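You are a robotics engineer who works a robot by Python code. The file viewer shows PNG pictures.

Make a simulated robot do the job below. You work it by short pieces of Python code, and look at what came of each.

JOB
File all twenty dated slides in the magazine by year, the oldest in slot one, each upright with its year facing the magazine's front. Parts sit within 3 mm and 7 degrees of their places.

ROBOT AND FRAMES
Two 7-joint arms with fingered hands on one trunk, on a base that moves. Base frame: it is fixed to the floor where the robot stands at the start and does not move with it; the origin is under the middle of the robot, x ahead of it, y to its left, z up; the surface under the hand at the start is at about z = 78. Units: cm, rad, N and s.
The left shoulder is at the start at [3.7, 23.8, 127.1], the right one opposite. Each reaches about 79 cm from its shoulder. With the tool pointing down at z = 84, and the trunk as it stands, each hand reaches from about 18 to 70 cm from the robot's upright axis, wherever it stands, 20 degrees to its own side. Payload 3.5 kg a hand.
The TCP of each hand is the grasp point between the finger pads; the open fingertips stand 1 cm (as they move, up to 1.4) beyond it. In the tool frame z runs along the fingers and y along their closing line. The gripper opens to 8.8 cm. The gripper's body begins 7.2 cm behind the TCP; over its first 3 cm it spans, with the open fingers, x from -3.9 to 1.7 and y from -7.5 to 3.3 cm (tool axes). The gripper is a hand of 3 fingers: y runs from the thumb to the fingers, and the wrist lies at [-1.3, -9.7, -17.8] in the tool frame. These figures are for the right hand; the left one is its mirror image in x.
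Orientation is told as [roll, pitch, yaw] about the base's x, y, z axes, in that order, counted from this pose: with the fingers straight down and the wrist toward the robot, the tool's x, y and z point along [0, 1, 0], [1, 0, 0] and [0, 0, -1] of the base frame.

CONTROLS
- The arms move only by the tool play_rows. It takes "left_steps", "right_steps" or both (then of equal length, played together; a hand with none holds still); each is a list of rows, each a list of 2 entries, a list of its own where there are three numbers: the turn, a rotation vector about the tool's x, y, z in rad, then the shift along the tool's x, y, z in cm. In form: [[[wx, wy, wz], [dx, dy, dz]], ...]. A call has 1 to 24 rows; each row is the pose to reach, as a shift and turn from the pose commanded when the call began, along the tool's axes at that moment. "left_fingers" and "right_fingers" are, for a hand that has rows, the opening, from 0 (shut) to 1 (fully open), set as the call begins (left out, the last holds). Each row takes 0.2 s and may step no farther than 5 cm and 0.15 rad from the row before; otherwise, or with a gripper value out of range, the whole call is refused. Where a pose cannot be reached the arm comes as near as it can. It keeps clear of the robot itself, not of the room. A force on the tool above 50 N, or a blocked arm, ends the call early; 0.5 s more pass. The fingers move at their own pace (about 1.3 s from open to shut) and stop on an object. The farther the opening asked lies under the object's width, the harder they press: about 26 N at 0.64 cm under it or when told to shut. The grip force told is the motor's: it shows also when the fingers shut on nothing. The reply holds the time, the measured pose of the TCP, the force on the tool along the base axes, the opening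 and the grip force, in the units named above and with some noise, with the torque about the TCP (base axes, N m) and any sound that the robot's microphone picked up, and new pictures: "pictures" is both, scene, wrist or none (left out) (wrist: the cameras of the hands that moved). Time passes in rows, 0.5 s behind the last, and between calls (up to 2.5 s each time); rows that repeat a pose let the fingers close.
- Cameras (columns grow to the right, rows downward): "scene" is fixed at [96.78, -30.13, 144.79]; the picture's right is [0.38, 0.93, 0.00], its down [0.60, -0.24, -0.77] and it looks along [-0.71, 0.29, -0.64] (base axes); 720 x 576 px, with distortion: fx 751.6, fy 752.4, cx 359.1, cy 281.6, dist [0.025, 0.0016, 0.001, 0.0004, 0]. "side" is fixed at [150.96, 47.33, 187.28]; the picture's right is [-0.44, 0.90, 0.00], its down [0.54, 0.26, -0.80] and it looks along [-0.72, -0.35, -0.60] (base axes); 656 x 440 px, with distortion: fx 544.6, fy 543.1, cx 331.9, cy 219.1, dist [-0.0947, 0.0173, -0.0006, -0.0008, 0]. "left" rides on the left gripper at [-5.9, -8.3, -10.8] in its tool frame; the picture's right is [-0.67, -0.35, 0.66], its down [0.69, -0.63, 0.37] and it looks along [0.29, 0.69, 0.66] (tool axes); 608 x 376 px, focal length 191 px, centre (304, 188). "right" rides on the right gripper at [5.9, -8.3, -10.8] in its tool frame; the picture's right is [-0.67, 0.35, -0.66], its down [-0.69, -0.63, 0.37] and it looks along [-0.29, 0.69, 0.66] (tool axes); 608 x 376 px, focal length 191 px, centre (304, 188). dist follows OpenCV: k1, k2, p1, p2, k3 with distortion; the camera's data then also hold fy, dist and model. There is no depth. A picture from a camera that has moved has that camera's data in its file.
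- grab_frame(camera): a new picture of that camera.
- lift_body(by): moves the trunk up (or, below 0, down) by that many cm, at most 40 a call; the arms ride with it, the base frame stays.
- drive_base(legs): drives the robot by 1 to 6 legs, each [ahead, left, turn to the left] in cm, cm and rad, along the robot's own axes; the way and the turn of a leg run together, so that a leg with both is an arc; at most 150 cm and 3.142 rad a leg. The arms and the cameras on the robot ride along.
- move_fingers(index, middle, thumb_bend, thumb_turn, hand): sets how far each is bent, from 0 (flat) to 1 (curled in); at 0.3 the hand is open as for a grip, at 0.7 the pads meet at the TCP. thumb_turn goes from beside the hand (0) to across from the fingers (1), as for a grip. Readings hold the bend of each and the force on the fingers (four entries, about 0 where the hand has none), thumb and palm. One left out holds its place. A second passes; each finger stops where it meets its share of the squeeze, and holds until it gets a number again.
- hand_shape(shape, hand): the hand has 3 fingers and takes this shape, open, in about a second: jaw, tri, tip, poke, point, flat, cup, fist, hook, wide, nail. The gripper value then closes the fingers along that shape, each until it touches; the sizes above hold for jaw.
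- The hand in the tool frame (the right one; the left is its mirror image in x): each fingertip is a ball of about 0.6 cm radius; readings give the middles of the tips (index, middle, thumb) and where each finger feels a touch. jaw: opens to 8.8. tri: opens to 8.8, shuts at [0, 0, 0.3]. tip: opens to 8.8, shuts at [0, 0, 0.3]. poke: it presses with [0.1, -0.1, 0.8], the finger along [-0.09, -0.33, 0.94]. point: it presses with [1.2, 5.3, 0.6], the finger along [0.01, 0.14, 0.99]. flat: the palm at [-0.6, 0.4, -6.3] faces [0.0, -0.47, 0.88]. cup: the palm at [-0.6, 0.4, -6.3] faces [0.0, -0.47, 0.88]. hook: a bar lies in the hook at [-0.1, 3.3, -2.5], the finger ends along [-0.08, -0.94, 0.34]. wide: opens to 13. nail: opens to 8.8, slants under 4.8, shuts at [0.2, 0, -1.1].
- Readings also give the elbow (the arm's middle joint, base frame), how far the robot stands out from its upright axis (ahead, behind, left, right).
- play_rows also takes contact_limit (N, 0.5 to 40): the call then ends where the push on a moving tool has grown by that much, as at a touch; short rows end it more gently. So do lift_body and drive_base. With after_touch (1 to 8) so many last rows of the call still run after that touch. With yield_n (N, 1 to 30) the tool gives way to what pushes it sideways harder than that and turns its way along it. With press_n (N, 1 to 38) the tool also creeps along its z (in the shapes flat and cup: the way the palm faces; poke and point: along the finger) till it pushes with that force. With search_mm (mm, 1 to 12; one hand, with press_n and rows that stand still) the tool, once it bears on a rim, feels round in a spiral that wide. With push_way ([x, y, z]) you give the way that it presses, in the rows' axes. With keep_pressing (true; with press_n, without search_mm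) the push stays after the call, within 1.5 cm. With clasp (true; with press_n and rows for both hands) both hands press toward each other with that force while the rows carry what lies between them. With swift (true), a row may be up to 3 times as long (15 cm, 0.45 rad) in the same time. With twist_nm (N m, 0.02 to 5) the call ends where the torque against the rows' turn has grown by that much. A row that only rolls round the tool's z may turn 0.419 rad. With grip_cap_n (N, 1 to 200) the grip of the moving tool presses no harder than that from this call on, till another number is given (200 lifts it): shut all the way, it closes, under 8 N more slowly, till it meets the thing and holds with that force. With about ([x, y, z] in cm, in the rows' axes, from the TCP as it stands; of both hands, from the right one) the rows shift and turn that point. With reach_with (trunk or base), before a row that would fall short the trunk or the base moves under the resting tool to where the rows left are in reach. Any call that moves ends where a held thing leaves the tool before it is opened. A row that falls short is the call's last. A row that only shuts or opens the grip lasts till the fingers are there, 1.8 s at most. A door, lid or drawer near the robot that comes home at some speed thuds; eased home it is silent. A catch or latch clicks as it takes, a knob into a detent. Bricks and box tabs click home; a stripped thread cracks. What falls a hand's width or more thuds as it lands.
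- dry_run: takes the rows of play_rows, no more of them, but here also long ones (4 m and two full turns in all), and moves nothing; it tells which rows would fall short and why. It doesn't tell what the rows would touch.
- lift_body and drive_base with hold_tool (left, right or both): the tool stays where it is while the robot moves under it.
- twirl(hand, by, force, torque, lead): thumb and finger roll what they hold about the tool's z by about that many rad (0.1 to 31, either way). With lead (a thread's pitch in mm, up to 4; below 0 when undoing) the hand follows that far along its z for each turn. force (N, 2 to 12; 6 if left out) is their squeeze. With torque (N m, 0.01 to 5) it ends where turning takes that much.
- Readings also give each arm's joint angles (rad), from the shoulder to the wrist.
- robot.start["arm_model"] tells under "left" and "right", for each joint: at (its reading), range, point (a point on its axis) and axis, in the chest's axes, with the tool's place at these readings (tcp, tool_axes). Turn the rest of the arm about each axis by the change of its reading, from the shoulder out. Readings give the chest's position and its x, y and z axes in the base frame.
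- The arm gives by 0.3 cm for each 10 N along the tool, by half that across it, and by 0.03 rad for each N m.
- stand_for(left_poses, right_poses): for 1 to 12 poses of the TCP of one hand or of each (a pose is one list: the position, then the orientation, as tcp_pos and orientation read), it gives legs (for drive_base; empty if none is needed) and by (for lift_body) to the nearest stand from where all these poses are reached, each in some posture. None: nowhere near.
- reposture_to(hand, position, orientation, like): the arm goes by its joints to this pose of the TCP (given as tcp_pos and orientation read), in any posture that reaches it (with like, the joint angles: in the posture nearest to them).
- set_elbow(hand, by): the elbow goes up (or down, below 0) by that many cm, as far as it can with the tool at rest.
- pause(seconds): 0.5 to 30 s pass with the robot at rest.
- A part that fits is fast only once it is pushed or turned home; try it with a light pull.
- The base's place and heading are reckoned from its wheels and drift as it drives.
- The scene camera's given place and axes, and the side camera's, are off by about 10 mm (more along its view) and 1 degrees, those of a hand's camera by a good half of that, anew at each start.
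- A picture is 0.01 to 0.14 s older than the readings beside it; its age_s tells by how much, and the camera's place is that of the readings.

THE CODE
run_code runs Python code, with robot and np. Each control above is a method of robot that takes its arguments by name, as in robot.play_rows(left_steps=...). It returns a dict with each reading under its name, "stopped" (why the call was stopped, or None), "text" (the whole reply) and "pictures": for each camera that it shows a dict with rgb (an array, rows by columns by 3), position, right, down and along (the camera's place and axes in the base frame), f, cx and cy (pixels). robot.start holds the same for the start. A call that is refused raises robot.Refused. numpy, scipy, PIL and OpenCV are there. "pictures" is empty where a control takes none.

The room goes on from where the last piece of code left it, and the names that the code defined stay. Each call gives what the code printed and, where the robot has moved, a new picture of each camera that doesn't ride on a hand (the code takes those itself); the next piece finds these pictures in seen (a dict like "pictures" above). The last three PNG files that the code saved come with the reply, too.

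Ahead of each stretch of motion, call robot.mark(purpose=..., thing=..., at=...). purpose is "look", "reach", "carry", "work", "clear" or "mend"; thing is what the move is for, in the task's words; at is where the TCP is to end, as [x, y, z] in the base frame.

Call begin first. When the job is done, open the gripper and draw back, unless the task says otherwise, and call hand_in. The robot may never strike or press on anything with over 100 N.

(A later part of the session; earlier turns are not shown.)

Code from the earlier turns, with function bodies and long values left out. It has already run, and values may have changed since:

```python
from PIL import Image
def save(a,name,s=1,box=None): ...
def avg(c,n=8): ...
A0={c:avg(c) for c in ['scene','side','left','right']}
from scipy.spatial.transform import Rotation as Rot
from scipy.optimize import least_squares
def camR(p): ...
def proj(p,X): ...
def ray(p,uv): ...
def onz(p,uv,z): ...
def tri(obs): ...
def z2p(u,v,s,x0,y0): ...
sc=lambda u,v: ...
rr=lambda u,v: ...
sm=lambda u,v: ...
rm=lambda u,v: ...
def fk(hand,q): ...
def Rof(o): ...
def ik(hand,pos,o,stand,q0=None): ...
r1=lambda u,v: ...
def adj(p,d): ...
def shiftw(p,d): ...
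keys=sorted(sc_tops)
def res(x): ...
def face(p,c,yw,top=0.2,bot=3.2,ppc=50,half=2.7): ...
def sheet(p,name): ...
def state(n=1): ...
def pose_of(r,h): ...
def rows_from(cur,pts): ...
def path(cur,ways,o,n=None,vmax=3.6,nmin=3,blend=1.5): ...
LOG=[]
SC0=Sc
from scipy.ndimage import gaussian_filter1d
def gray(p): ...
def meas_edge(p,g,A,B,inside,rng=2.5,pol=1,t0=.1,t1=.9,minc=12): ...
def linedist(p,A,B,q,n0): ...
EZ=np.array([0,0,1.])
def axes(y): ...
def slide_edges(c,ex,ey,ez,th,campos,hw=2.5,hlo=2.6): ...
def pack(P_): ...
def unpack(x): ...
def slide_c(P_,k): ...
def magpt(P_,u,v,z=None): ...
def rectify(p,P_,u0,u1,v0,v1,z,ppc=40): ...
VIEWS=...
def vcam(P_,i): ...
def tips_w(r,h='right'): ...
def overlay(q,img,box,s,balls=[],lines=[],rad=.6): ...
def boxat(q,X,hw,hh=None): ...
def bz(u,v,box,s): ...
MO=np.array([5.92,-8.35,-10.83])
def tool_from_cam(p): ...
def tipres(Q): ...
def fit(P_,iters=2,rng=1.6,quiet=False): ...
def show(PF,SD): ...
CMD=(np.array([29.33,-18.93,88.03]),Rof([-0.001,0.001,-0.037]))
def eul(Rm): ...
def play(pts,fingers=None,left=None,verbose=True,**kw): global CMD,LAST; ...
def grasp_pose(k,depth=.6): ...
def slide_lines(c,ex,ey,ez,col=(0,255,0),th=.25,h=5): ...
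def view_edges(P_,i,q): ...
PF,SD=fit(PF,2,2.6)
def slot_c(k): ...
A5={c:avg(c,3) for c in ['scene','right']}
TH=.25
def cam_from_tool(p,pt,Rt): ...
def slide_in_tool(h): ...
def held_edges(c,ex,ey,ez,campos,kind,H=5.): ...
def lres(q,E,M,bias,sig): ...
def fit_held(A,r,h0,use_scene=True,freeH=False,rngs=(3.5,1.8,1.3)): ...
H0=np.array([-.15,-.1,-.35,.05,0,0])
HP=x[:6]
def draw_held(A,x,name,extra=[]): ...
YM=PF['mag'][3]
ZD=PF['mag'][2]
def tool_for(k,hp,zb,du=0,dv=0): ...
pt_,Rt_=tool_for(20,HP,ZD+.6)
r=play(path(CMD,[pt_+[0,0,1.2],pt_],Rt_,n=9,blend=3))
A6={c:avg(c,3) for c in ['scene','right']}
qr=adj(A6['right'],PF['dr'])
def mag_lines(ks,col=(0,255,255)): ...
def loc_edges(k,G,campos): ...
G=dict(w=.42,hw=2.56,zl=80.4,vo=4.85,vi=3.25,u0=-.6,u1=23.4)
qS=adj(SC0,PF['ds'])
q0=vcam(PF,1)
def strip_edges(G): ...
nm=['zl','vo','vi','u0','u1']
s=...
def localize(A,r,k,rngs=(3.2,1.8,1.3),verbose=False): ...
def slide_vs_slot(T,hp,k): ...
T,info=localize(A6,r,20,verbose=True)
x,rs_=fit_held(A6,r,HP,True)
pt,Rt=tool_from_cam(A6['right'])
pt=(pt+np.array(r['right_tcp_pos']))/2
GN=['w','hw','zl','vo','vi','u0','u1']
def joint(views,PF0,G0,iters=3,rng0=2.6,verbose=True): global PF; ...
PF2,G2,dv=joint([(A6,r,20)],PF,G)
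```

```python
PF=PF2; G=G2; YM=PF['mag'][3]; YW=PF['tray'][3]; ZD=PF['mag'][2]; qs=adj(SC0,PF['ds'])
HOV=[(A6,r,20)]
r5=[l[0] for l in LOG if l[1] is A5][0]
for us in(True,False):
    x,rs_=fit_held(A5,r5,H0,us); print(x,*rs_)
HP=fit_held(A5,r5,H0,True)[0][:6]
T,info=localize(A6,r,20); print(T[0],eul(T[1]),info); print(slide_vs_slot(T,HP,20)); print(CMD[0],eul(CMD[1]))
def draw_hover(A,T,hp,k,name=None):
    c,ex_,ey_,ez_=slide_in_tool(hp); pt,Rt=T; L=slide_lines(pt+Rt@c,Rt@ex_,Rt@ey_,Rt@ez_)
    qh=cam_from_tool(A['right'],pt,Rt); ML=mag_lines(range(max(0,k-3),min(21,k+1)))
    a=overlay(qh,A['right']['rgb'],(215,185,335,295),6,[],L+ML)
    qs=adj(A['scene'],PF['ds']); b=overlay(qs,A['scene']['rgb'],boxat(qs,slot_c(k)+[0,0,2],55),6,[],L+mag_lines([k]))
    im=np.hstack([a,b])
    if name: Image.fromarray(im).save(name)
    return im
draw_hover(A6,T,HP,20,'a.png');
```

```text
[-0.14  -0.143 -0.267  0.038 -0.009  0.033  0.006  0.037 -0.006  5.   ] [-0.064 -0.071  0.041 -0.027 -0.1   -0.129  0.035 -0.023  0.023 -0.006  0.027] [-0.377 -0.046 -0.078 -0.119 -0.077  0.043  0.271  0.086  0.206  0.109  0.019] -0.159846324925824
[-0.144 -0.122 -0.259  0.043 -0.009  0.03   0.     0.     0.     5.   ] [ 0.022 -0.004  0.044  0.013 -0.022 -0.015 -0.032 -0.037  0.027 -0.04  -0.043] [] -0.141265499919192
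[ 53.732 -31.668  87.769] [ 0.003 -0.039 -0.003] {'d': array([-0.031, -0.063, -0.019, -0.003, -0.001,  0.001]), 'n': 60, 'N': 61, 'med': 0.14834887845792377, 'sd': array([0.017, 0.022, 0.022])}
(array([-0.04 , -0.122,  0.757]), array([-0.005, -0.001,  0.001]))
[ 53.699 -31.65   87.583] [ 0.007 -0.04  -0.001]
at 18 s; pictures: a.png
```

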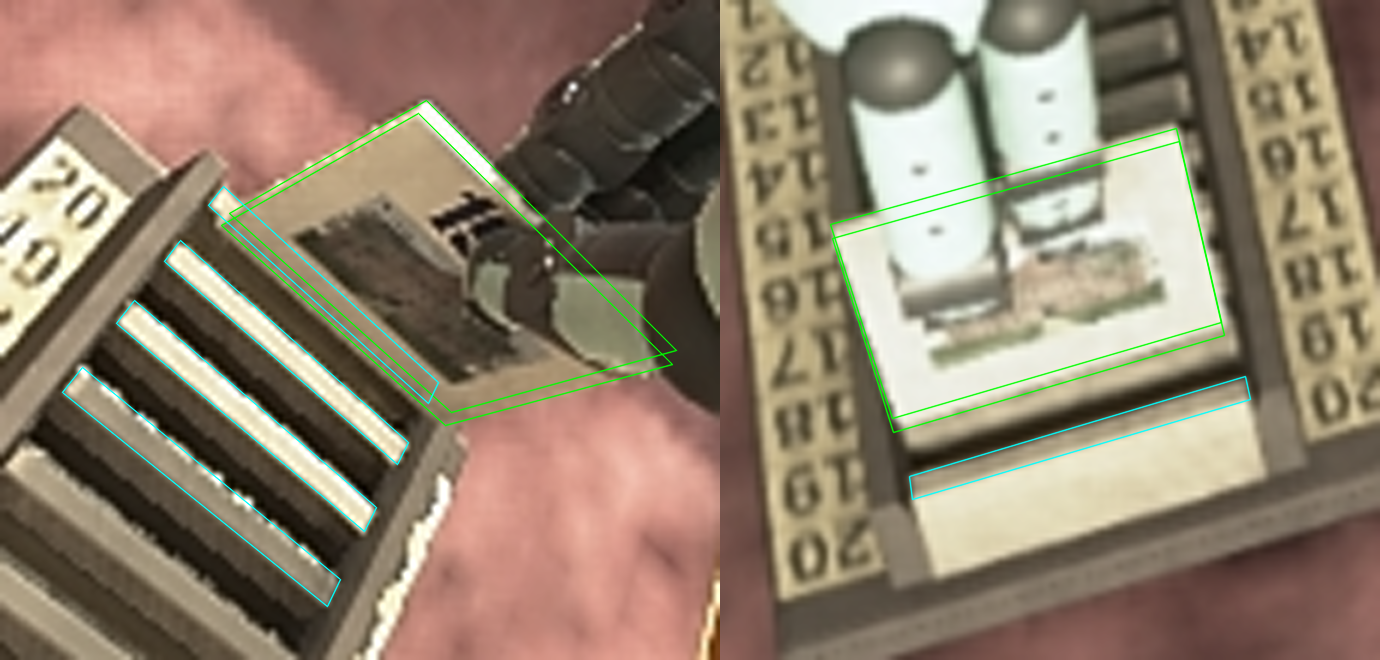

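```python
d,dang=slide_vs_slot(T,HP,20); ex,ey=axes(YM)
p1=CMD[0]-d[0]*ex-d[1]*ey; Rm=CMD[1]; z0=ZD+d[2]
zs=[z0-.3,z0-.8,z0-1.3,z0-1.8,z0-2.2,z0-2.5,z0-2.75,z0-2.95]
r=play([(p1+[0,0,z-z0],Rm) for z in zs],contact_limit=2.5); print(r['text'])
A7={c:avg(c,3) for c in ['scene','right']}; LOG.append((r,A7))
T7,info=localize(A7,r,20); print(T7[0],info,slide_vs_slot(T7,HP,20))
draw_hover(A7,T7,HP,20,'a.png');
```

```text
t 20.0 stop stopped in row 8 (right hand): the force on the tool changed by as much as was asked; the commanded pose now lies on the row's line, as far along as the tool got tcp [53.74, -31.47, 84.98] err [-0.003  0.059  0.347] ori [0.009, -0.038, -0.004] F [-0.6, -0.9, 2.2] w 0.01 gf 9.9
    right_touch: [[0.39, -0.01, 0.26], [-0.9, -0.01, 0.35], [-0.08, -0.27, 0.18]]
t: 20.0
left_tcp_pos: [37.08, 48.09, 90.85]
left_orientation: [0.0, 0.001, 0.001]
left_contact_force: [-0.4, 0.2, 0.2]
left_ft_torque: [0.0, -0.01, -0.01]
left_gripper_width: 8.75
left_gripper_force: 0.0
left_shape: jaw
left_bend: [0.3, 0.3, 0.3, 0.97]
left_finger forces: [0.0, 0.0, 0.0, 0.1, 0.0, 0.0]
left_fingertips: [[-0.6, 4.92, 0.24], [0.87, 4.97, 0.37], [0.01, -5.01, 0.03]]
left_joint angles: [0.805, 1.567, -1.257, 2.334, 0.77, -1.059, 1.731]
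left_elbow: [11.98, 69.99, 122.38]
right_tcp_pos: [53.74, -31.47, 84.98]
right_orientation: [0.009, -0.038, -0.004]
right_contact_force: [-0.6, -0.9, 2.2]
right_ft_torque: [0.01, -0.01, 0.04]
right_gripper_width: 0.01
right_gripper_force: 9.9
right_shape: jaw
right_bend: [0.7, 0.71, 0.69, 1.0]
right_finger forces: [5.3, 3.6, 0.1, 0.0, 8.9, 0.1]
right_fingertips: [[0.41, 0.41, 0.33], [-0.96, 0.4, 0.25], [-0.09, -0.67, 0.16]]
right_touch: [[0.39, -0.01, 0.26], [-0.9, -0.01, 0.35], [-0.08, -0.27, 0.18]]
right_joint angles: [0.442, 0.7, 0.133, 1.196, 1.105, -1.213, 0.098]
right_elbow: [15.56, -25.49, 101.39]
right joints allow a turn about the tool's z of: [2.094, -0.873]
trunk travel left (down, up): [-29.0, 16.5]
robot x, y, heading: [-1.54, 16.65, -0.002]
stands out: [59.0, 23.5, 59.9, 55.2]
chest position: [-2.11, 17.1, 121.39]
chest axes: [[0.9971, 0.0008, -0.0755], [-0.0008, 1.0, 0.0], [0.0755, 0.0001, 0.9971]]
stopped in row 8 (right hand): the force on the tool changed by as much as was asked; the commanded pose now lies on the row's line, as far along as the tool got
[ 53.775 -31.515  85.094] {'d': array([ 0.068,  0.018,  0.129, -0.   , -0.005,  0.002]), 'n': 58, 'N': 61, 'med': 0.1641129266473637, 'sd': array([0.014, 0.013, 0.022])} (array([ 0.017,  0.053, -1.918]), array([-0.001, -0.005,  0.002]))
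at 20 s; pictures: scene, side, a.png
```

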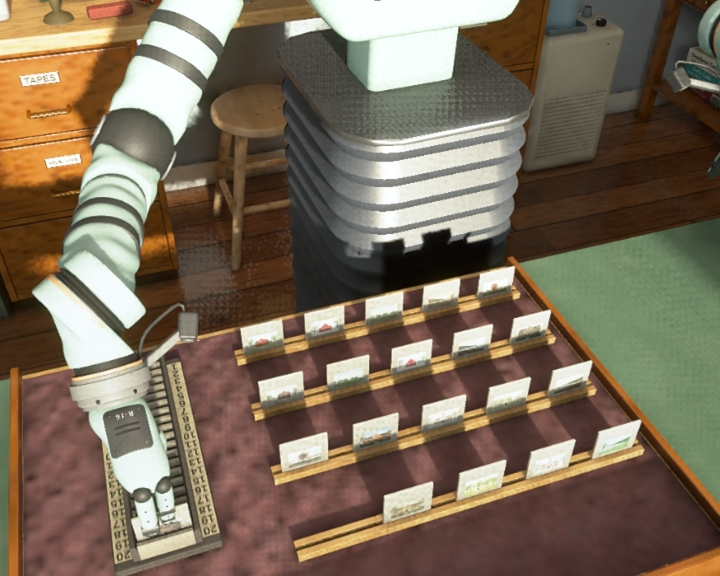

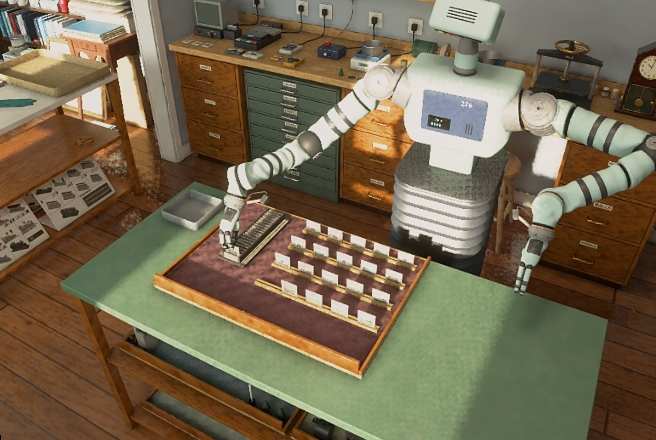

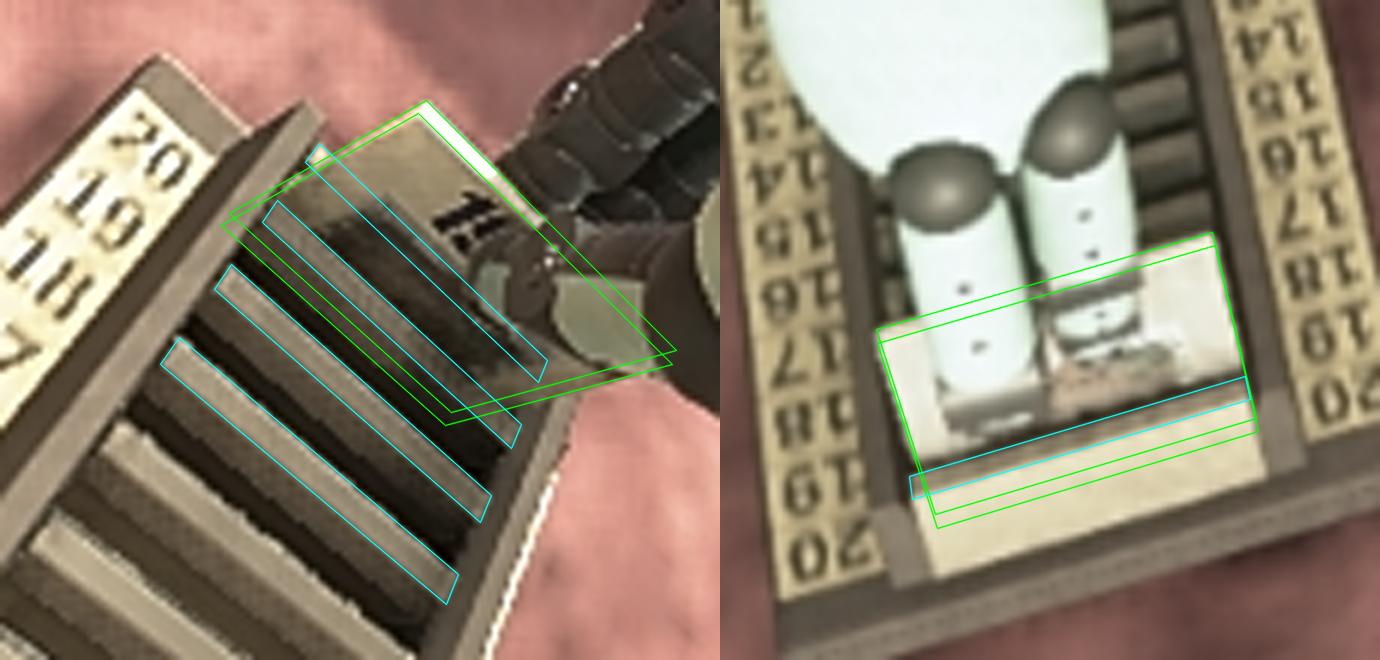

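```python
ZB=ZD-1.9
YEARS={(0,0):1979,(0,1):1962,(0,2):1975,(0,3):1961,(0,4):1969,(1,0):1958,(1,1):1995,(1,2):1982,(1,3):1967,(1,4):1976,(2,0):1987,(2,1):1990,(2,2):1973,(2,3):1964,(2,4):1986,(3,0):1998,(3,1):1970,(3,2):1984,(3,3):1993,(3,4):1981}
ORDER=sorted(YEARS,key=YEARS.get); print([(i+1,YEARS[k]) for i,k in enumerate(ORDER)])
def grasp_pose(k,depth=.55):
    c=slide_c(PF,k); Rm=Rof([0,0,YW+.033])
    return c-Rm@np.array([-.15,-.14,.28-depth]),Rm
# lead-in profile
q6=cam_from_tool(A6['right'],*T)
im=rectify(q6,PF,11,22,-1.5,3.5,ZD,120); Image.fromarray(im).save('b.png'); print((q6['position']-magpt(PF,0,0))@ex,q6['position'][2]-ZD)
CMD=(np.array([53.743,-31.53,84.9]),Rm)
robot.mark(purpose='clear',thing='slide 1998',at=(CMD[0]+[0,0,3]).tolist())
r=play([CMD,(CMD[0]+[0,0,.3],Rm),(CMD[0]+[0,0,1.6],Rm),(CMD[0]+[-.2,.4,3],Rm)],fingers=.25)
g,Rg=grasp_pose((1,1)); print(g)
robot.mark(purpose='reach',thing='slide 1995',at=g.tolist())
r=play(path(CMD,[g+[0,0,3.8],g+[0,0,2.2]],Rg,blend=3))
A8={c:avg(c,3) for c in ['scene','right']}; LOG.append((r,A8)); print(tool_from_cam(A8['right'])[0])
qr=adj(A8['right'],PF['dr']); SL={k:slide_c(PF,k) for k in keys}; sheet(qr,'a.png')
Image.fromarray(overlay(qs,A8['scene']['rgb'],boxat(qs,slot_c(20)+[0,0,2],55),8,[],slide_lines(slot_c(20)+[0,0,3.1],ex,ey,EZ))).save('c.png')
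```

```text
[(1, 1958), (2, 1961), (3, 1962), (4, 1964), (5, 1967), (6, 1969), (7, 1970), (8, 1973), (9, 1975), (10, 1976), (11, 1979), (12, 1981), (13, 1982), (14, 1984), (15, 1986), (16, 1987), (17, 1990), (18, 1993), (19, 1995), (20, 1998)]
13.485335448638809 16.192666132149398
t 22.3 stop None tcp [53.46, -31.21, 87.96] err [-0.083 -0.08   0.06 ] ori [0.009, -0.038, -0.004] F [-0.4, 0.0, 0.3] w 2.15 gf 0.0
[41.21  -8.478 84.151]
t 25.5 stop None tcp [41.2, -8.46, 86.45] err [-0.01   0.018  0.099] ori [0.003, -0.003, -0.004] F [-0.2, 0.3, 0.2] w 2.15 gf 0.2
[41.073 -8.607 86.385]
at 26 s; pictures: scene, side, b.png, a.png, c.png
```

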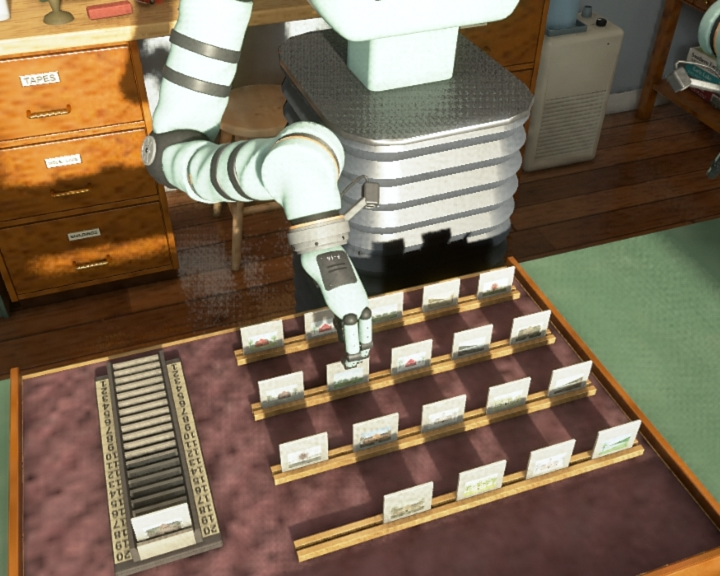

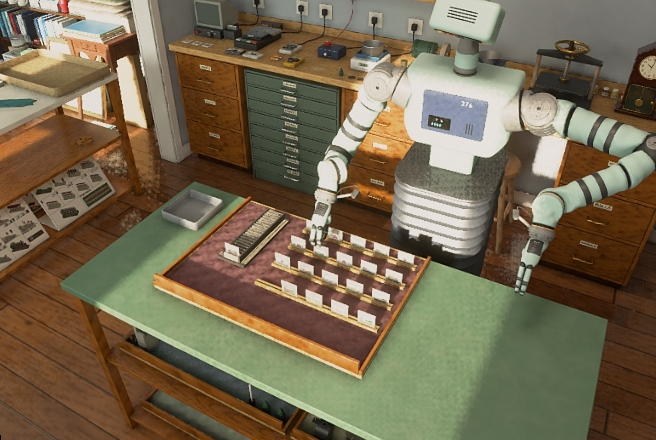

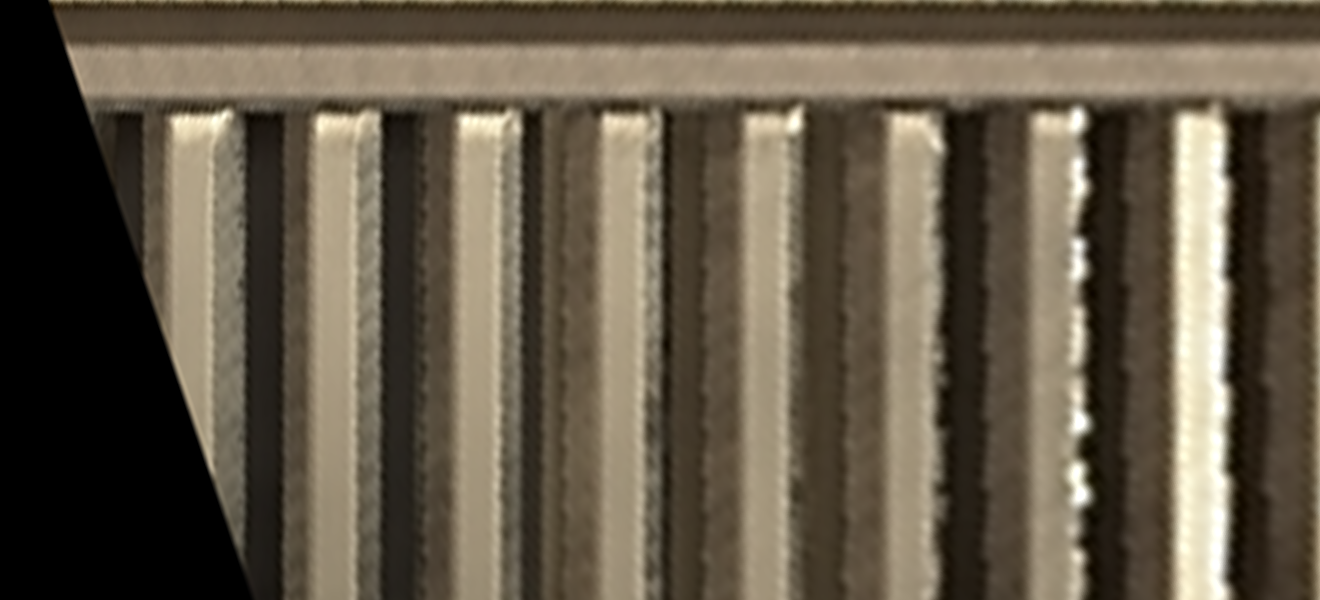

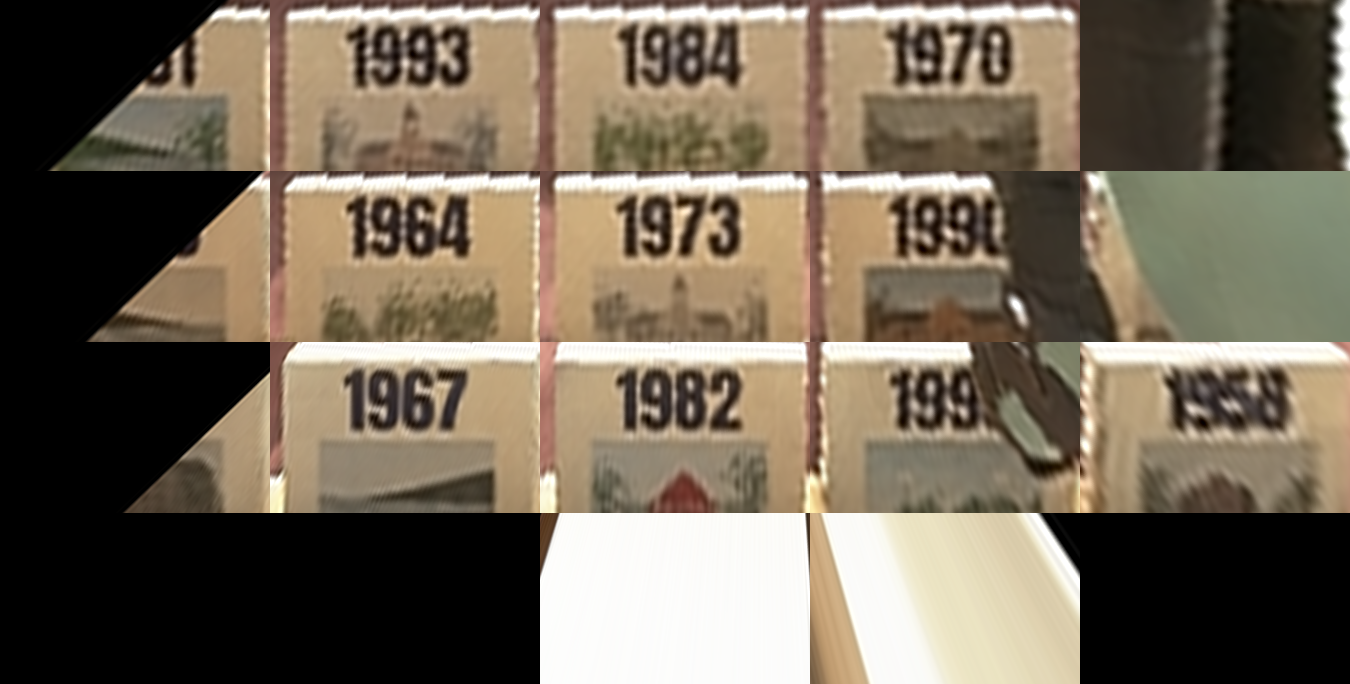

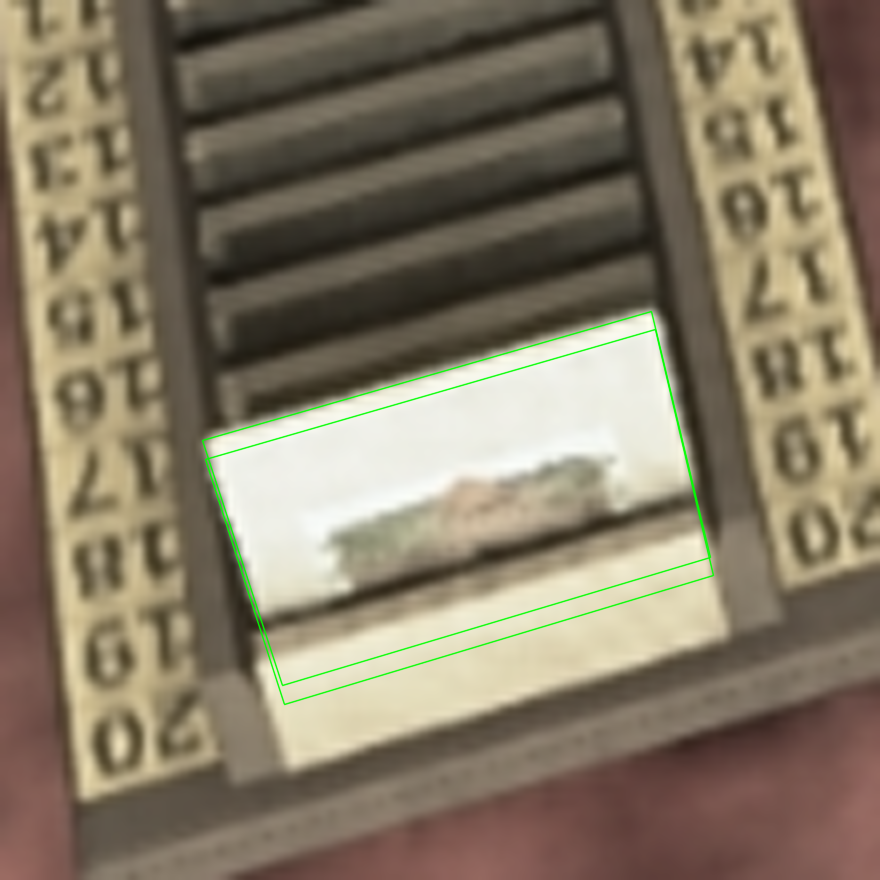

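```python
INRAIL=set(keys)-{(3,0)}; FILED=[20]
def curve(W,blend):
    W=[np.array(w,float) for w in W]; pts=[W[0]]
    for i in range(1,len(W)-1):
        a,b,c=W[i-1],W[i],W[i+1]; la,lc=np.linalg.norm(b-a),np.linalg.norm(c-b)
        fa=.8 if i==1 else .5; fc=.8 if i==len(W)-2 else .5
        s=b-(b-a)/la*min(blend,la*fa); e=b+(c-b)/lc*min(blend,lc*fc)
        for t in np.linspace(0,1,16): pts.append((1-t)**2*s+2*t*(1-t)*b+t*t*e)
    pts.append(W[-1]); pts=np.array(pts); L=np.r_[0,np.cumsum(np.linalg.norm(np.diff(pts,axis=0),axis=1))]
    s=np.linspace(0,L[-1],max(20,int(L[-1]/.1))); return s,np.c_[[np.interp(s,L,pts[:,j]) for j in range(3)]].T
def plan(cur,ways,Rt,blend=4,vmax=4.5,acc=1.1,dec=.8,alat=1.8,rot=(.15,.8)):
    s,X=curve([cur[0]]+list(ways),blend); ds=s[1]-s[0]
    Xs=gaussian_filter1d(X,6,axis=0,mode='nearest'); d1=np.gradient(Xs,ds,axis=0); d1/=np.linalg.norm(d1,axis=1,keepdims=True)
    kap=np.linalg.norm(np.gradient(d1,ds,axis=0),axis=1)
    v=np.minimum(vmax,np.sqrt(alat/np.maximum(kap,1e-6))); v[0]=v[-1]=0
    for i in range(1,len(v)): v[i]=min(v[i],np.sqrt(v[i-1]**2+2*acc*ds))
    for i in range(len(v)-2,-1,-1): v[i]=min(v[i],np.sqrt(v[i+1]**2+2*dec*ds))
    t=np.r_[0,np.cumsum(2*ds/(v[1:]+v[:-1]))]; n=int(min(24,np.ceil(t[-1]))); rv=Rot.from_matrix(cur[1].T@Rt).as_rotvec(); out=[]
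    for k in range(1,n+1):
        sk=np.interp(k/n*t[-1],t,s); f_=np.clip((sk/s[-1]-rot[0])/(rot[1]-rot[0]),0,1)
        out.append((np.array([np.interp(sk,s,X[:,j]) for j in range(3)]),cur[1]@Rot.from_rotvec(rv*f_).as_matrix()))
    return out
def obstacles(skip=None):
    B=[]; ex,ey=axes(YM); F=np.array([ex,ey,EZ])
    for k in INRAIL:
        if k!=skip: B.append((F@(slide_c(PF,k)-[0,0,2.5]),np.array([.15,2.5,2.5]),k))
    for k in FILED: B.append((F@(slot_c(k)+[0,0,.6]),np.array([.2,2.55,2.5]),k))
    B.append((F@magpt(PF,11.4,0,ZD-1),np.array([12.4,3.3,1.1]),'mag'))
    return B,F
def clearance(cur,pts,held,skip=None,half=1.7):
    B,F=obstacles(skip); P_=np.array([cur[0]]+[p for p,_ in pts]+[pts[-1][0]]*3); tt=np.arange(0,len(P_)-1,.1)
    X=np.c_[[np.interp(tt,np.arange(len(P_)),P_[:,j]) for j in range(3)]].T; Y=X.copy()
    for i in range(1,len(X)): Y[i]=Y[i-1]+(X[i]-Y[i-1])*(.02/.2)
    X=np.vstack([X,Y])@F.T; res=[]
    parts=[(np.array([-.15,-.15,-2.25]),np.array([.2,2.5,2.5]))] if held else [(np.array([half,-.2,.2]),np.array([.6,1.3,1.1])),(np.array([-half,0,.2]),np.array([.6,.6,1.1]))]
    for c,h,nm_ in B:
        res.append((min(np.linalg.norm(np.maximum(np.abs(X+o-c)-h-hh,0),axis=1).min() for o,hh in parts),nm_))
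    res.sort(key=lambda a:a[0]); return [(round(float(a),2),b) for a,b in res[:3]]
def carry_plan(src,k,hp):
    ex,ey=axes(YM); ph,Rh=tool_for(k,hp,ZD+.6); p0=CMD[0]
    side=ph+5*ey-.5*ex; ways=[]
    right=[q for q in INRAIL if q!=src and q[1]<=src[1]]
    for lift in (4.4,5.2,6.0,6.6,7.2):
        top=p0+[0,0,lift]; s2=side.copy(); s2[2]=min(top[2],90.3) if lift>4.5 else 88.6
        mid=ph+.5*ey-.15*ex+[0,0,1.0 if lift>4.5 else .7]
        pts=plan(CMD,[top,s2,mid,ph],Rh,blend=3)
        cl=clearance(CMD,pts,True,src)
        if all(c>=(.45 if (n_=='mag' or n_==k+1) else .9) for c,n_ in cl): return pts,cl
    return pts,cl
def rail_loc(A,r,src):
    "hand pose from the slides that still stand in the rails"
    ph=A['right']; g=gray(ph); pt,Rt=tool_from_cam(ph); pt=(pt+np.array(r['right_tcp_pos']))/2
    Rt=Rot.from_matrix(np.array([Rt,Rof(r['right_orientation'])])).mean().as_matrix(); ex,ey=axes(YW)
    tool=lambda x:(pt+x[:3],Rot.from_rotvec(x[3:]).as_matrix()@Rt); x=np.zeros(6); c=slide_c(PF,src)
    for rg in(3.2,1.6):
        q=cam_from_tool(ph,*tool(x)); E=[]; mid=c-2*EZ; f_=c+TH/2*ex
        for a,b in[(1.1,1.75),(1.75,2.4)]: E.append((f_+a*ey,f_+b*ey,mid))
        e=c+2.5*ey+TH/2*ex
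        for a,b in[(.2,1.5),(1.5,2.8)]: E.append((e-a*EZ,e-b*EZ,mid))
        for k in INRAIL:
            if k[0]==src[0] and k[1]==src[1]+1: E+=slide_edges(slide_c(PF,k),ex,ey,EZ,TH,q['position'],hlo=2.5)
        M=[meas_edge(q,g,*e,rng=rg,t0=0,t1=1,minc=8) for e in E]
        s=least_squares(lambda x:np.r_[lres(cam_from_tool(ph,*tool(x)),E,M,.15,.3),x[:3]/.06,x[3:]/.002],x,loss='soft_l1'); x=s.x
    return tool(x),x,len(s.fun)-6
def pics(n=2): return {c:avg(c,n) for c in ['scene','right']}
Tq,xq,nq=rail_loc(A8,r,(1,1)); print(Tq[0],xq,nq)
err=Tq[0]-CMD[0]; err=err*.5
r=play(plan(CMD,[g-err],Rg)); Ag=pics(); Tq,xq,nq=rail_loc(Ag,r,(1,1)); print('at grasp',Tq[0]-g,xq,nq)
corr=g-Tq[0]; corr[1]=0; corr=np.where(np.abs(corr)>.1,corr,0)
r=play([(CMD[0]+corr,CMD[1])],fingers=0,grip_cap_n=10); print(r['right_fingertips'],r['right_finger forces'])
Ac=pics(); 
pts,cl=carry_plan((1,1),19,HP); print(len(pts),cl); print(np.array([p for p,_ in pts]))
draw_held(Ac,np.r_[HP[:3],0,0,.033],'a.png');
```

```text
[41.109 -8.497 86.45 ] [-0.028  0.037  0.033  0.001  0.    -0.   ] 8
t 26.6 stop None tcp [41.39, -8.51, 84.17] err [ 0.129 -0.041  0.069] ori [0.001, -0.003, -0.004] F [-0.8, -0.2, 0.2] w 2.15 gf 0.0
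at grasp [ 0.043 -0.053  0.058] [-0.18   0.02   0.078  0.     0.     0.001] 8
t 28.1 stop None tcp [41.41, -8.5, 84.18] err [ 0.149 -0.031  0.079] ori [0.003, -0.003, -0.004] F [0.4, 0.2, 1.2] w 0.02 gf 10.1
    left_mean force: [-0.09, -0.06, -0.11]
    right_mean force: [0.08, -0.04, 0.12]
    right_touch: [[0.47, -0.08, 0.45], [-0.9, -0.08, 0.27], [-0.07, -0.44, 0.13]]
[[0.55, 0.28, 0.43], [-0.9, 0.42, 0.3], [0.01, -0.81, 0.17]] [6.4, 2.4, 0.0, 0.1, 8.6, 0.0]
13 [(0.49, 'mag'), (0.8, 20), (0.91, (2, 0))]
[[ 41.261  -8.469  84.632]
 [ 41.261  -8.469  86.221]
 [ 41.392  -8.683  88.576]
 [ 42.17   -9.96   89.929]
 [ 43.639 -12.368  90.101]
 [ 45.668 -15.695  90.101]
 [ 47.967 -19.466  90.101]
 [ 50.159 -23.061  90.101]
 [ 51.779 -26.114  89.961]
 [ 52.351 -28.671  89.387]
 [ 52.444 -30.45   88.66 ]
 [ 52.537 -31.342  87.947]
 [ 52.581 -31.528  87.612]]
at 28 s; pictures: scene, side, a.png
```

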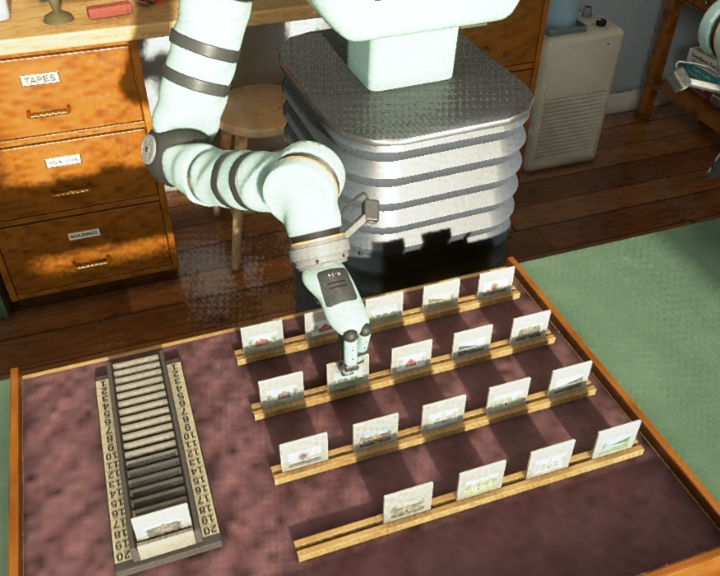

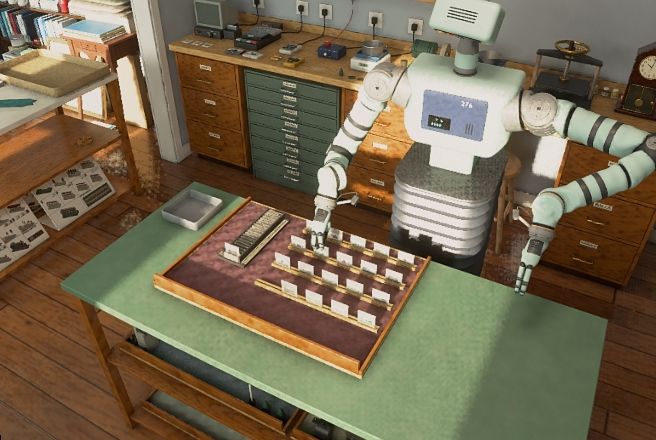

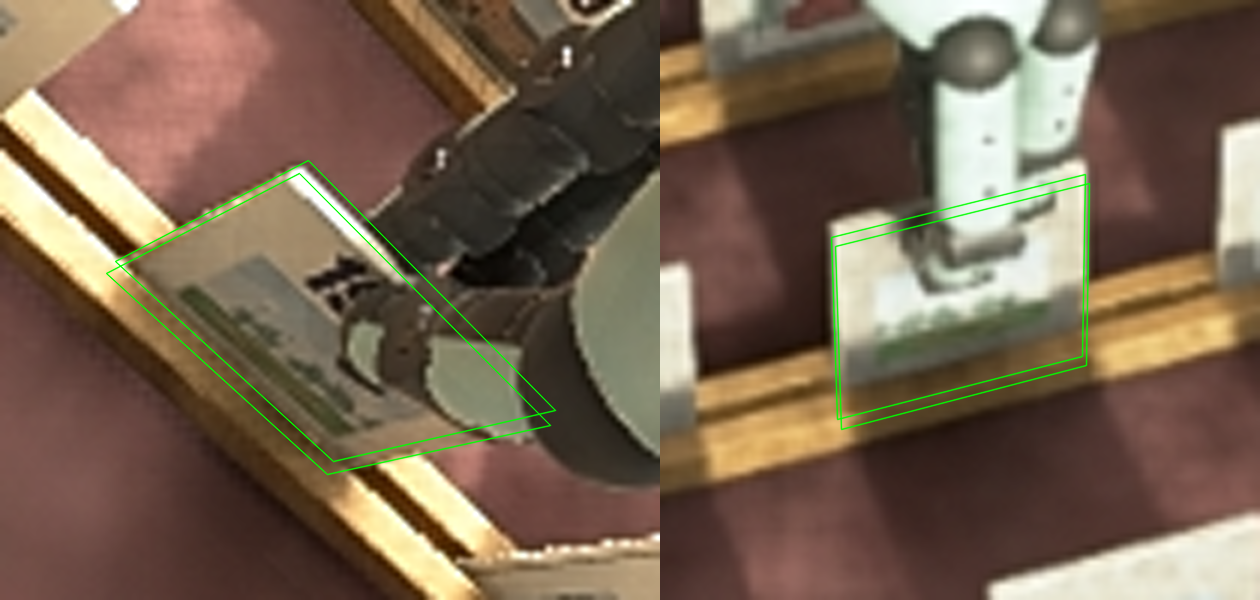

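```python
rc=r
def hedges(x,qh,which):
    c,ex,ey,ez=slide_in_tool(x); E=held_edges(c,ex,ey,ez,qh['position'],'hand')
    return [E[i] for i in which]   # 0,1 top; 2-5 bottom; 6,7 right; 8-10 left
def fit_hand(A,r,h0,sig,which,rngs=(3.5,1.8,1.3),minc=6):
    ph=A['right']; qh=cam_from_tool(ph,np.zeros(3),np.eye(3)); gh=gray(ph)
    ft=np.array(r['right_fingertips']); ymid=((ft[0,1]*.66+ft[1,1]*.34)+ft[2,1])/2+.03; x=np.array(h0,float)
    for rg in rngs:
        M=[meas_edge(qh,gh,*e,rng=rg,t0=0,t1=1,minc=minc) for e in hedges(x,qh,which)]
        def f(x):
            c,ex,ey,ez=slide_in_tool(x); yc=c[1]-(ex[2]*(.25-c[2])+ex[0]*(-.05-c[0]))/ex[1]
            return np.r_[lres(qh,hedges(x,qh,which),M,.1,.2),(yc-ymid)/.05,(x-h0)/sig]
        s=least_squares(f,x,loss='soft_l1',f_scale=1.5); x=s.x
    used=[w for w,m_ in zip(which,M) if m_ is not None]
    return x,dict(zip(used,np.round(s.fun[:len(used)]*.2,2).tolist()))
def grip_pose(Ac,rc,src):
    pt,Rt=tool_from_cam(Ac['right']); pt=(pt+np.array(rc['right_tcp_pos']))/2; c=Rt.T@(slide_c(PF,src)-pt)
    h0=np.array([c[0],-.17,c[2],0,0,.03])
    return fit_hand(Ac,rc,h0,[.1,.2,.08,.04,.008,.02],[0,1,6,8,9])
hg,rs_=grip_pose(Ac,rc,(1,1)); print(hg,rs_)
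hp=np.r_[hg[:3],.04,hg[4],.033]; hp[1]+=.03
pts,cl=carry_plan((1,1),19,hp); print(cl)
d=robot.dry_run(right_steps=rows_from(CMD,pts)); print(d['text'].split('\n')[0])
robot.mark(purpose='carry',thing='slide 1995 to slot 19',at=(pts[-1][0]-[0,0,1.3]).tolist())
r=play(pts); Ah=pics(3); INRAIL.discard((1,1))
T,info=localize(Ah,r,19); print(T[0],info)
for wh in ([2,3,4,5,6,7],list(range(11))):
    hh,rs_=fit_hand(Ah,r,hp,[.05,.08,.05,.06,.01,.03],wh); print(hh,rs_,slide_vs_slot(T,hh,19))
draw_hover(Ah,T,hh,19,'a.png'); save(Ah['right']['rgb'],'b.png',8,(215,160,345,295))
```

```text
[-0.1   -0.237 -0.223 -0.007 -0.001  0.024] {0: 0.03, 1: 0.01, 8: 0.02, 9: -0.01}
[(0.54, 'mag'), (0.74, 20), (0.91, (2, 0))]
every row is in reach
t 31.7 stop None tcp [52.66, -31.78, 87.68] err [ 0.017 -0.209  0.022] ori [-0.001, -0.041, -0.002] F [0.4, -0.3, -0.4] w 0.02 gf 10.1
    right_touch: [[0.5, -0.09, 0.29], [-0.86, 0.0, 0.21], [0.05, -0.31, 0.23]]
[ 52.699 -31.711  87.71 ] {'d': array([ 0.029,  0.039, -0.025, -0.001, -0.002,  0.   ]), 'n': 56, 'N': 58, 'med': 0.1424300274177112, 'sd': array([0.017, 0.018, 0.02 ])}
[-0.099 -0.185 -0.218  0.09  -0.003 -0.029] {2: 0.06, 3: -0.02, 4: -0.01, 5: -0.04} (array([-0.145, -0.182,  0.653]), array([-0.006,  0.046,  0.063]))
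[-0.08  -0.181 -0.211  0.09  -0.015 -0.021] {0: 0.15, 1: -0.11, 2: 0.08, 3: -0.01, 4: -0.01, 5: -0.03, 8: -0.17, 9: 0.04, 10: 0.09} (array([-0.139, -0.223,  0.647]), array([-0.019,  0.046,  0.055]))
at 32 s; pictures: scene, side, a.png, b.png
```

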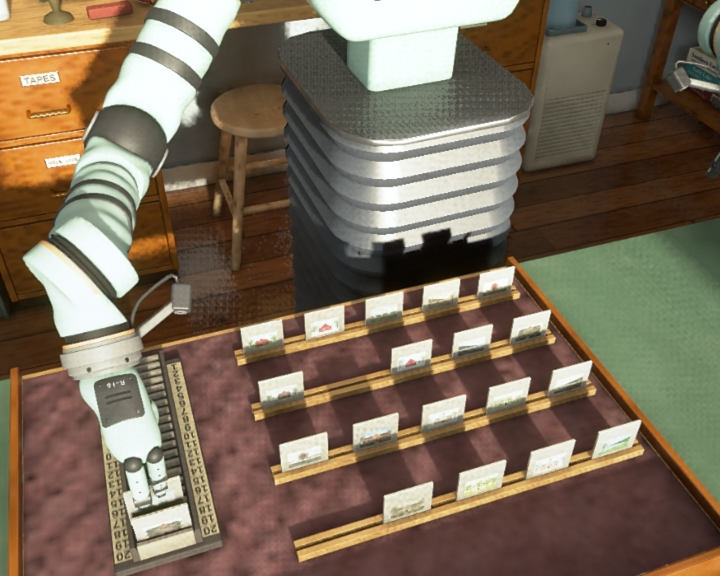

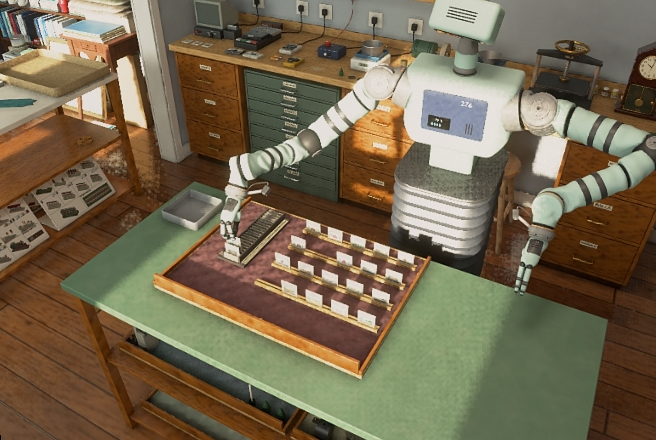

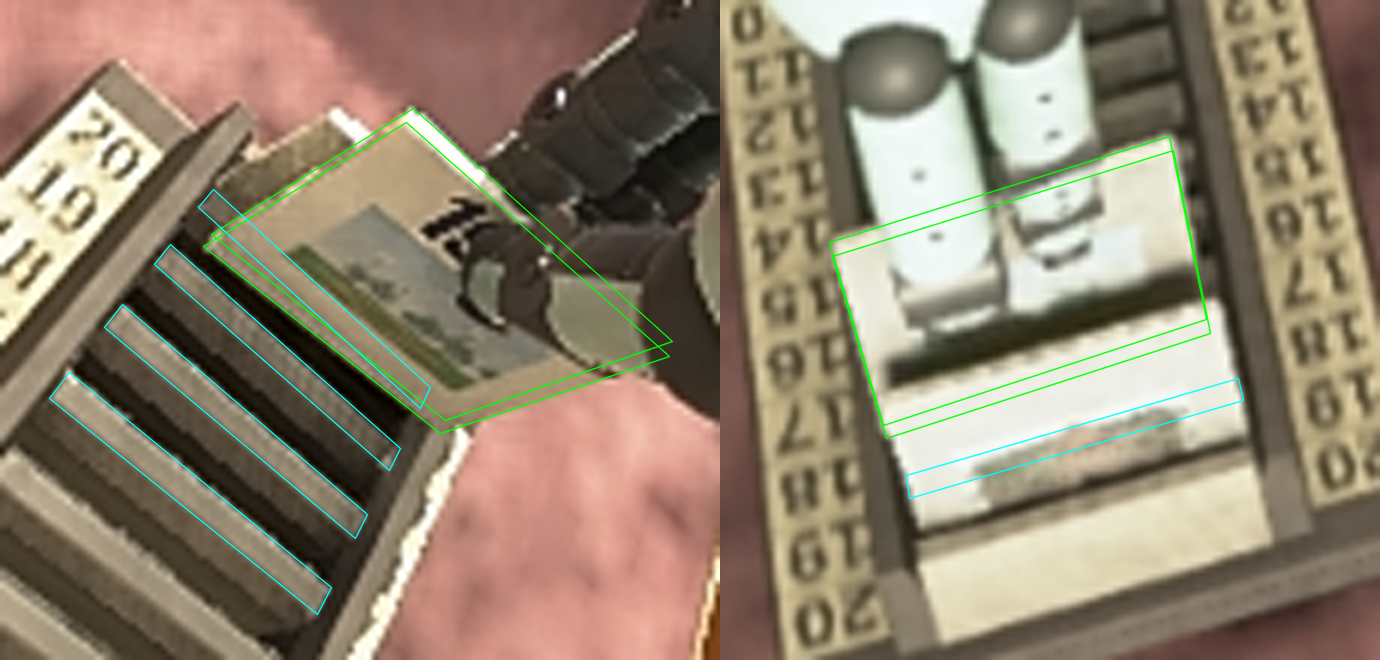

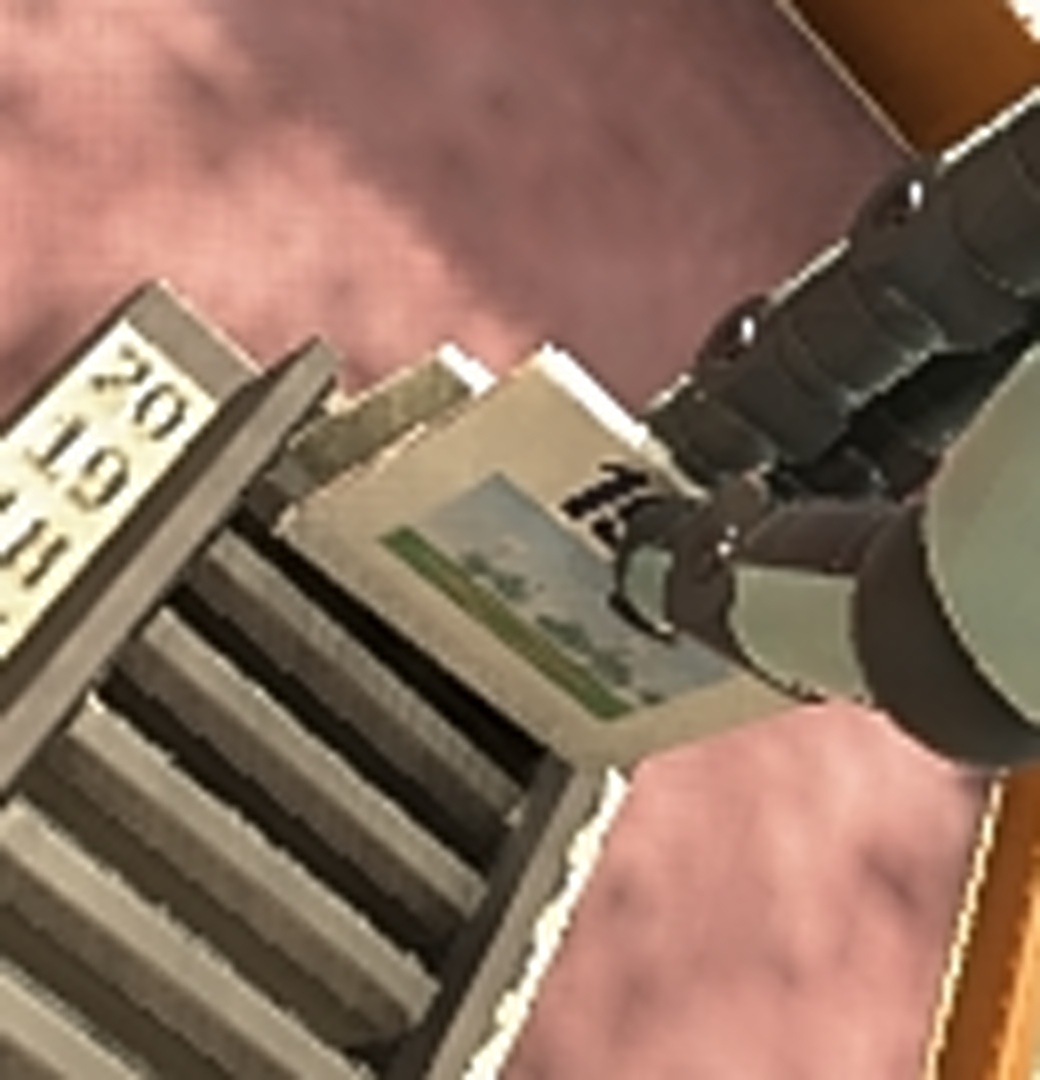

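```python
def chroma(p):
    if 'ch' not in p:
        a=p.get('f32',p['rgb'].astype(np.float32)); p['ch']=(2*(a[...,1]-.8*a[...,0])).astype(np.float32)
    return p['ch']
def sedges(T,hp,qs):
    c,ex,ey,ez=slide_in_tool(hp); pt,Rt=T; c=pt+Rt@c; ex,ey,ez=Rt@ex,Rt@ey,Rt@ez; mid=c-2.5*ez; f=c-TH/2*ex
    E=[(f-2.35*ey,f-1.85*ey,mid),(f+1.85*ey,f+2.35*ey,mid)]
    for s in(-1,1):
        e=c+s*2.5*ey; k=-1 if ((qs['position']-e)@ey)*s>0 else 1; e=e+k*TH/2*ex
        for a,b in[(.2,1.6),(1.6,3.0)]: E.append((e-a*ez,e-b*ez,mid))
    return E
def hover_fit(A,r,k,hp0):
    T,info=localize(A,r,k)
    best=None
    for t0 in(hp0[3],hp0[3]+.06,hp0[3]-.05):
        h0=hp0.copy(); h0[3]=t0
        h,rs_=fit_hand(A,r,h0,[.05,.08,.05,.08,.01,.04],[2,3,4,5],minc=10)
        qh=cam_from_tool(A['right'],np.zeros(3),np.eye(3))
        sc_=sum(m_[1] for m_ in [meas_edge(qh,gray(A['right']),*e,rng=.6,t0=0,t1=1,minc=5) for e in hedges(h,qh,[2,3,4,5])] if m_ is not None)
        if best is None or sc_>best[0]+5: best=(sc_,h)
    h=best[1]; qs=adj(A['scene'],PF['ds']); gs=gray(A['scene']); gh=gray(A['right']); ch=chroma(A['right'])
    ft=np.array(r['right_fingertips']); ymid=((ft[0,1]*.66+ft[1,1]*.34)+ft[2,1])/2+.03
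    x=np.r_[h,0,0,0]; W=list(range(11))
    for rg in(2.0,1.3):
        Mh=[meas_edge(qh,ch if w in(6,7) else gh,*e,rng=rg,t0=0,t1=1,minc=6) for w,e in zip(W,hedges(x[:6],qh,W))]
        Ms=[meas_edge(qs,gs,*e,rng=rg,t0=0,t1=1,minc=12) for e in sedges((T[0]+x[6:],T[1]),x[:6],qs)]
        uw=[w for w,m_ in zip(W,Mh) if m_ is not None]; bh=np.array([.3 if w<2 else 0 if w in(6,7) else .1 for w in uw]); sh=np.array([.35 if w>7 else .2 for w in uw])
        def f(x,split=False):
            c,ex,ey,ez=slide_in_tool(x[:6]); yc=c[1]-(ex[2]*(.25-c[2])+ex[0]*(-.05-c[0]))/ex[1]
            a=lres(qh,hedges(x[:6],qh,W),Mh,bh,sh); b=lres(qs,sedges((T[0]+x[6:],T[1]),x[:6],qs),Ms,0,.25)
            if split: return dict(zip(uw,np.round(a*sh,2).tolist())),np.round(b*.25,2)
            return np.r_[a,b,(yc-ymid)/.05,(x[:6]-hp0)/[.06,.08,.05,.1,.012,.05],x[6:]/.025]
        s=least_squares(f,x,loss='cauchy',f_scale=1.5); x=s.x
    return (T[0]+x[6:]*.5,T[1]),x[:6],dict(loc=(info['n'],round(info['med'],2),np.round(info['d'],3)),res=f(x,True),dT=x[6:],sc=round(best[0]))
T,hh,info=hover_fit(Ah,r,19,hp); print(hh,info,slide_vs_slot(T,hh,19),sep='\n')
draw_hover(Ah,T,hh,19,'a.png')
r6=HOV[0][1]; T_,h_,i_=hover_fit(A6,r6,20,HP); print(h_,i_,slide_vs_slot(T_,h_,20),sep='\n')
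```

```text
[-0.069 -0.214 -0.229  0.085 -0.02  -0.018]
{'loc': (56, 0.14, array([ 0.029,  0.039, -0.025, -0.001, -0.002,  0.   ])), 'res': ({0: 0.15, 1: -0.09, 2: 0.11, 3: -0.0, 4: 0.0, 5: -0.04, 6: -0.3, 8: -0.21, 9: -0.01, 10: 0.0}, array([ 0.06, -0.08, -0.03, -0.16, -0.19, -0.15])), 'dT': array([0.001, 0.014, 0.001]), 'sc': 281}
(array([-0.147, -0.225,  0.663]), array([-0.023,  0.041,  0.051]))
[-0.123 -0.166 -0.267  0.049  0.004  0.026]
{'loc': (60, 0.15, array([-0.031, -0.063, -0.019, -0.003, -0.001,  0.001])), 'res': ({0: 0.04, 1: 0.0, 2: -0.0, 3: -0.03, 4: 0.03, 5: 0.03, 6: 0.0, 7: -0.13, 8: 0.07, 9: -0.15, 10: -0.25}, array([ 0.1 , -0.18, -0.01, -0.12, -0.03, -0.12])), 'dT': array([-0.003,  0.001,  0.003]), 'sc': 199}
(array([-0.12 , -0.041,  0.758]), array([0.008, 0.01 , 0.008]))
at 32 s; pictures: a.png
```

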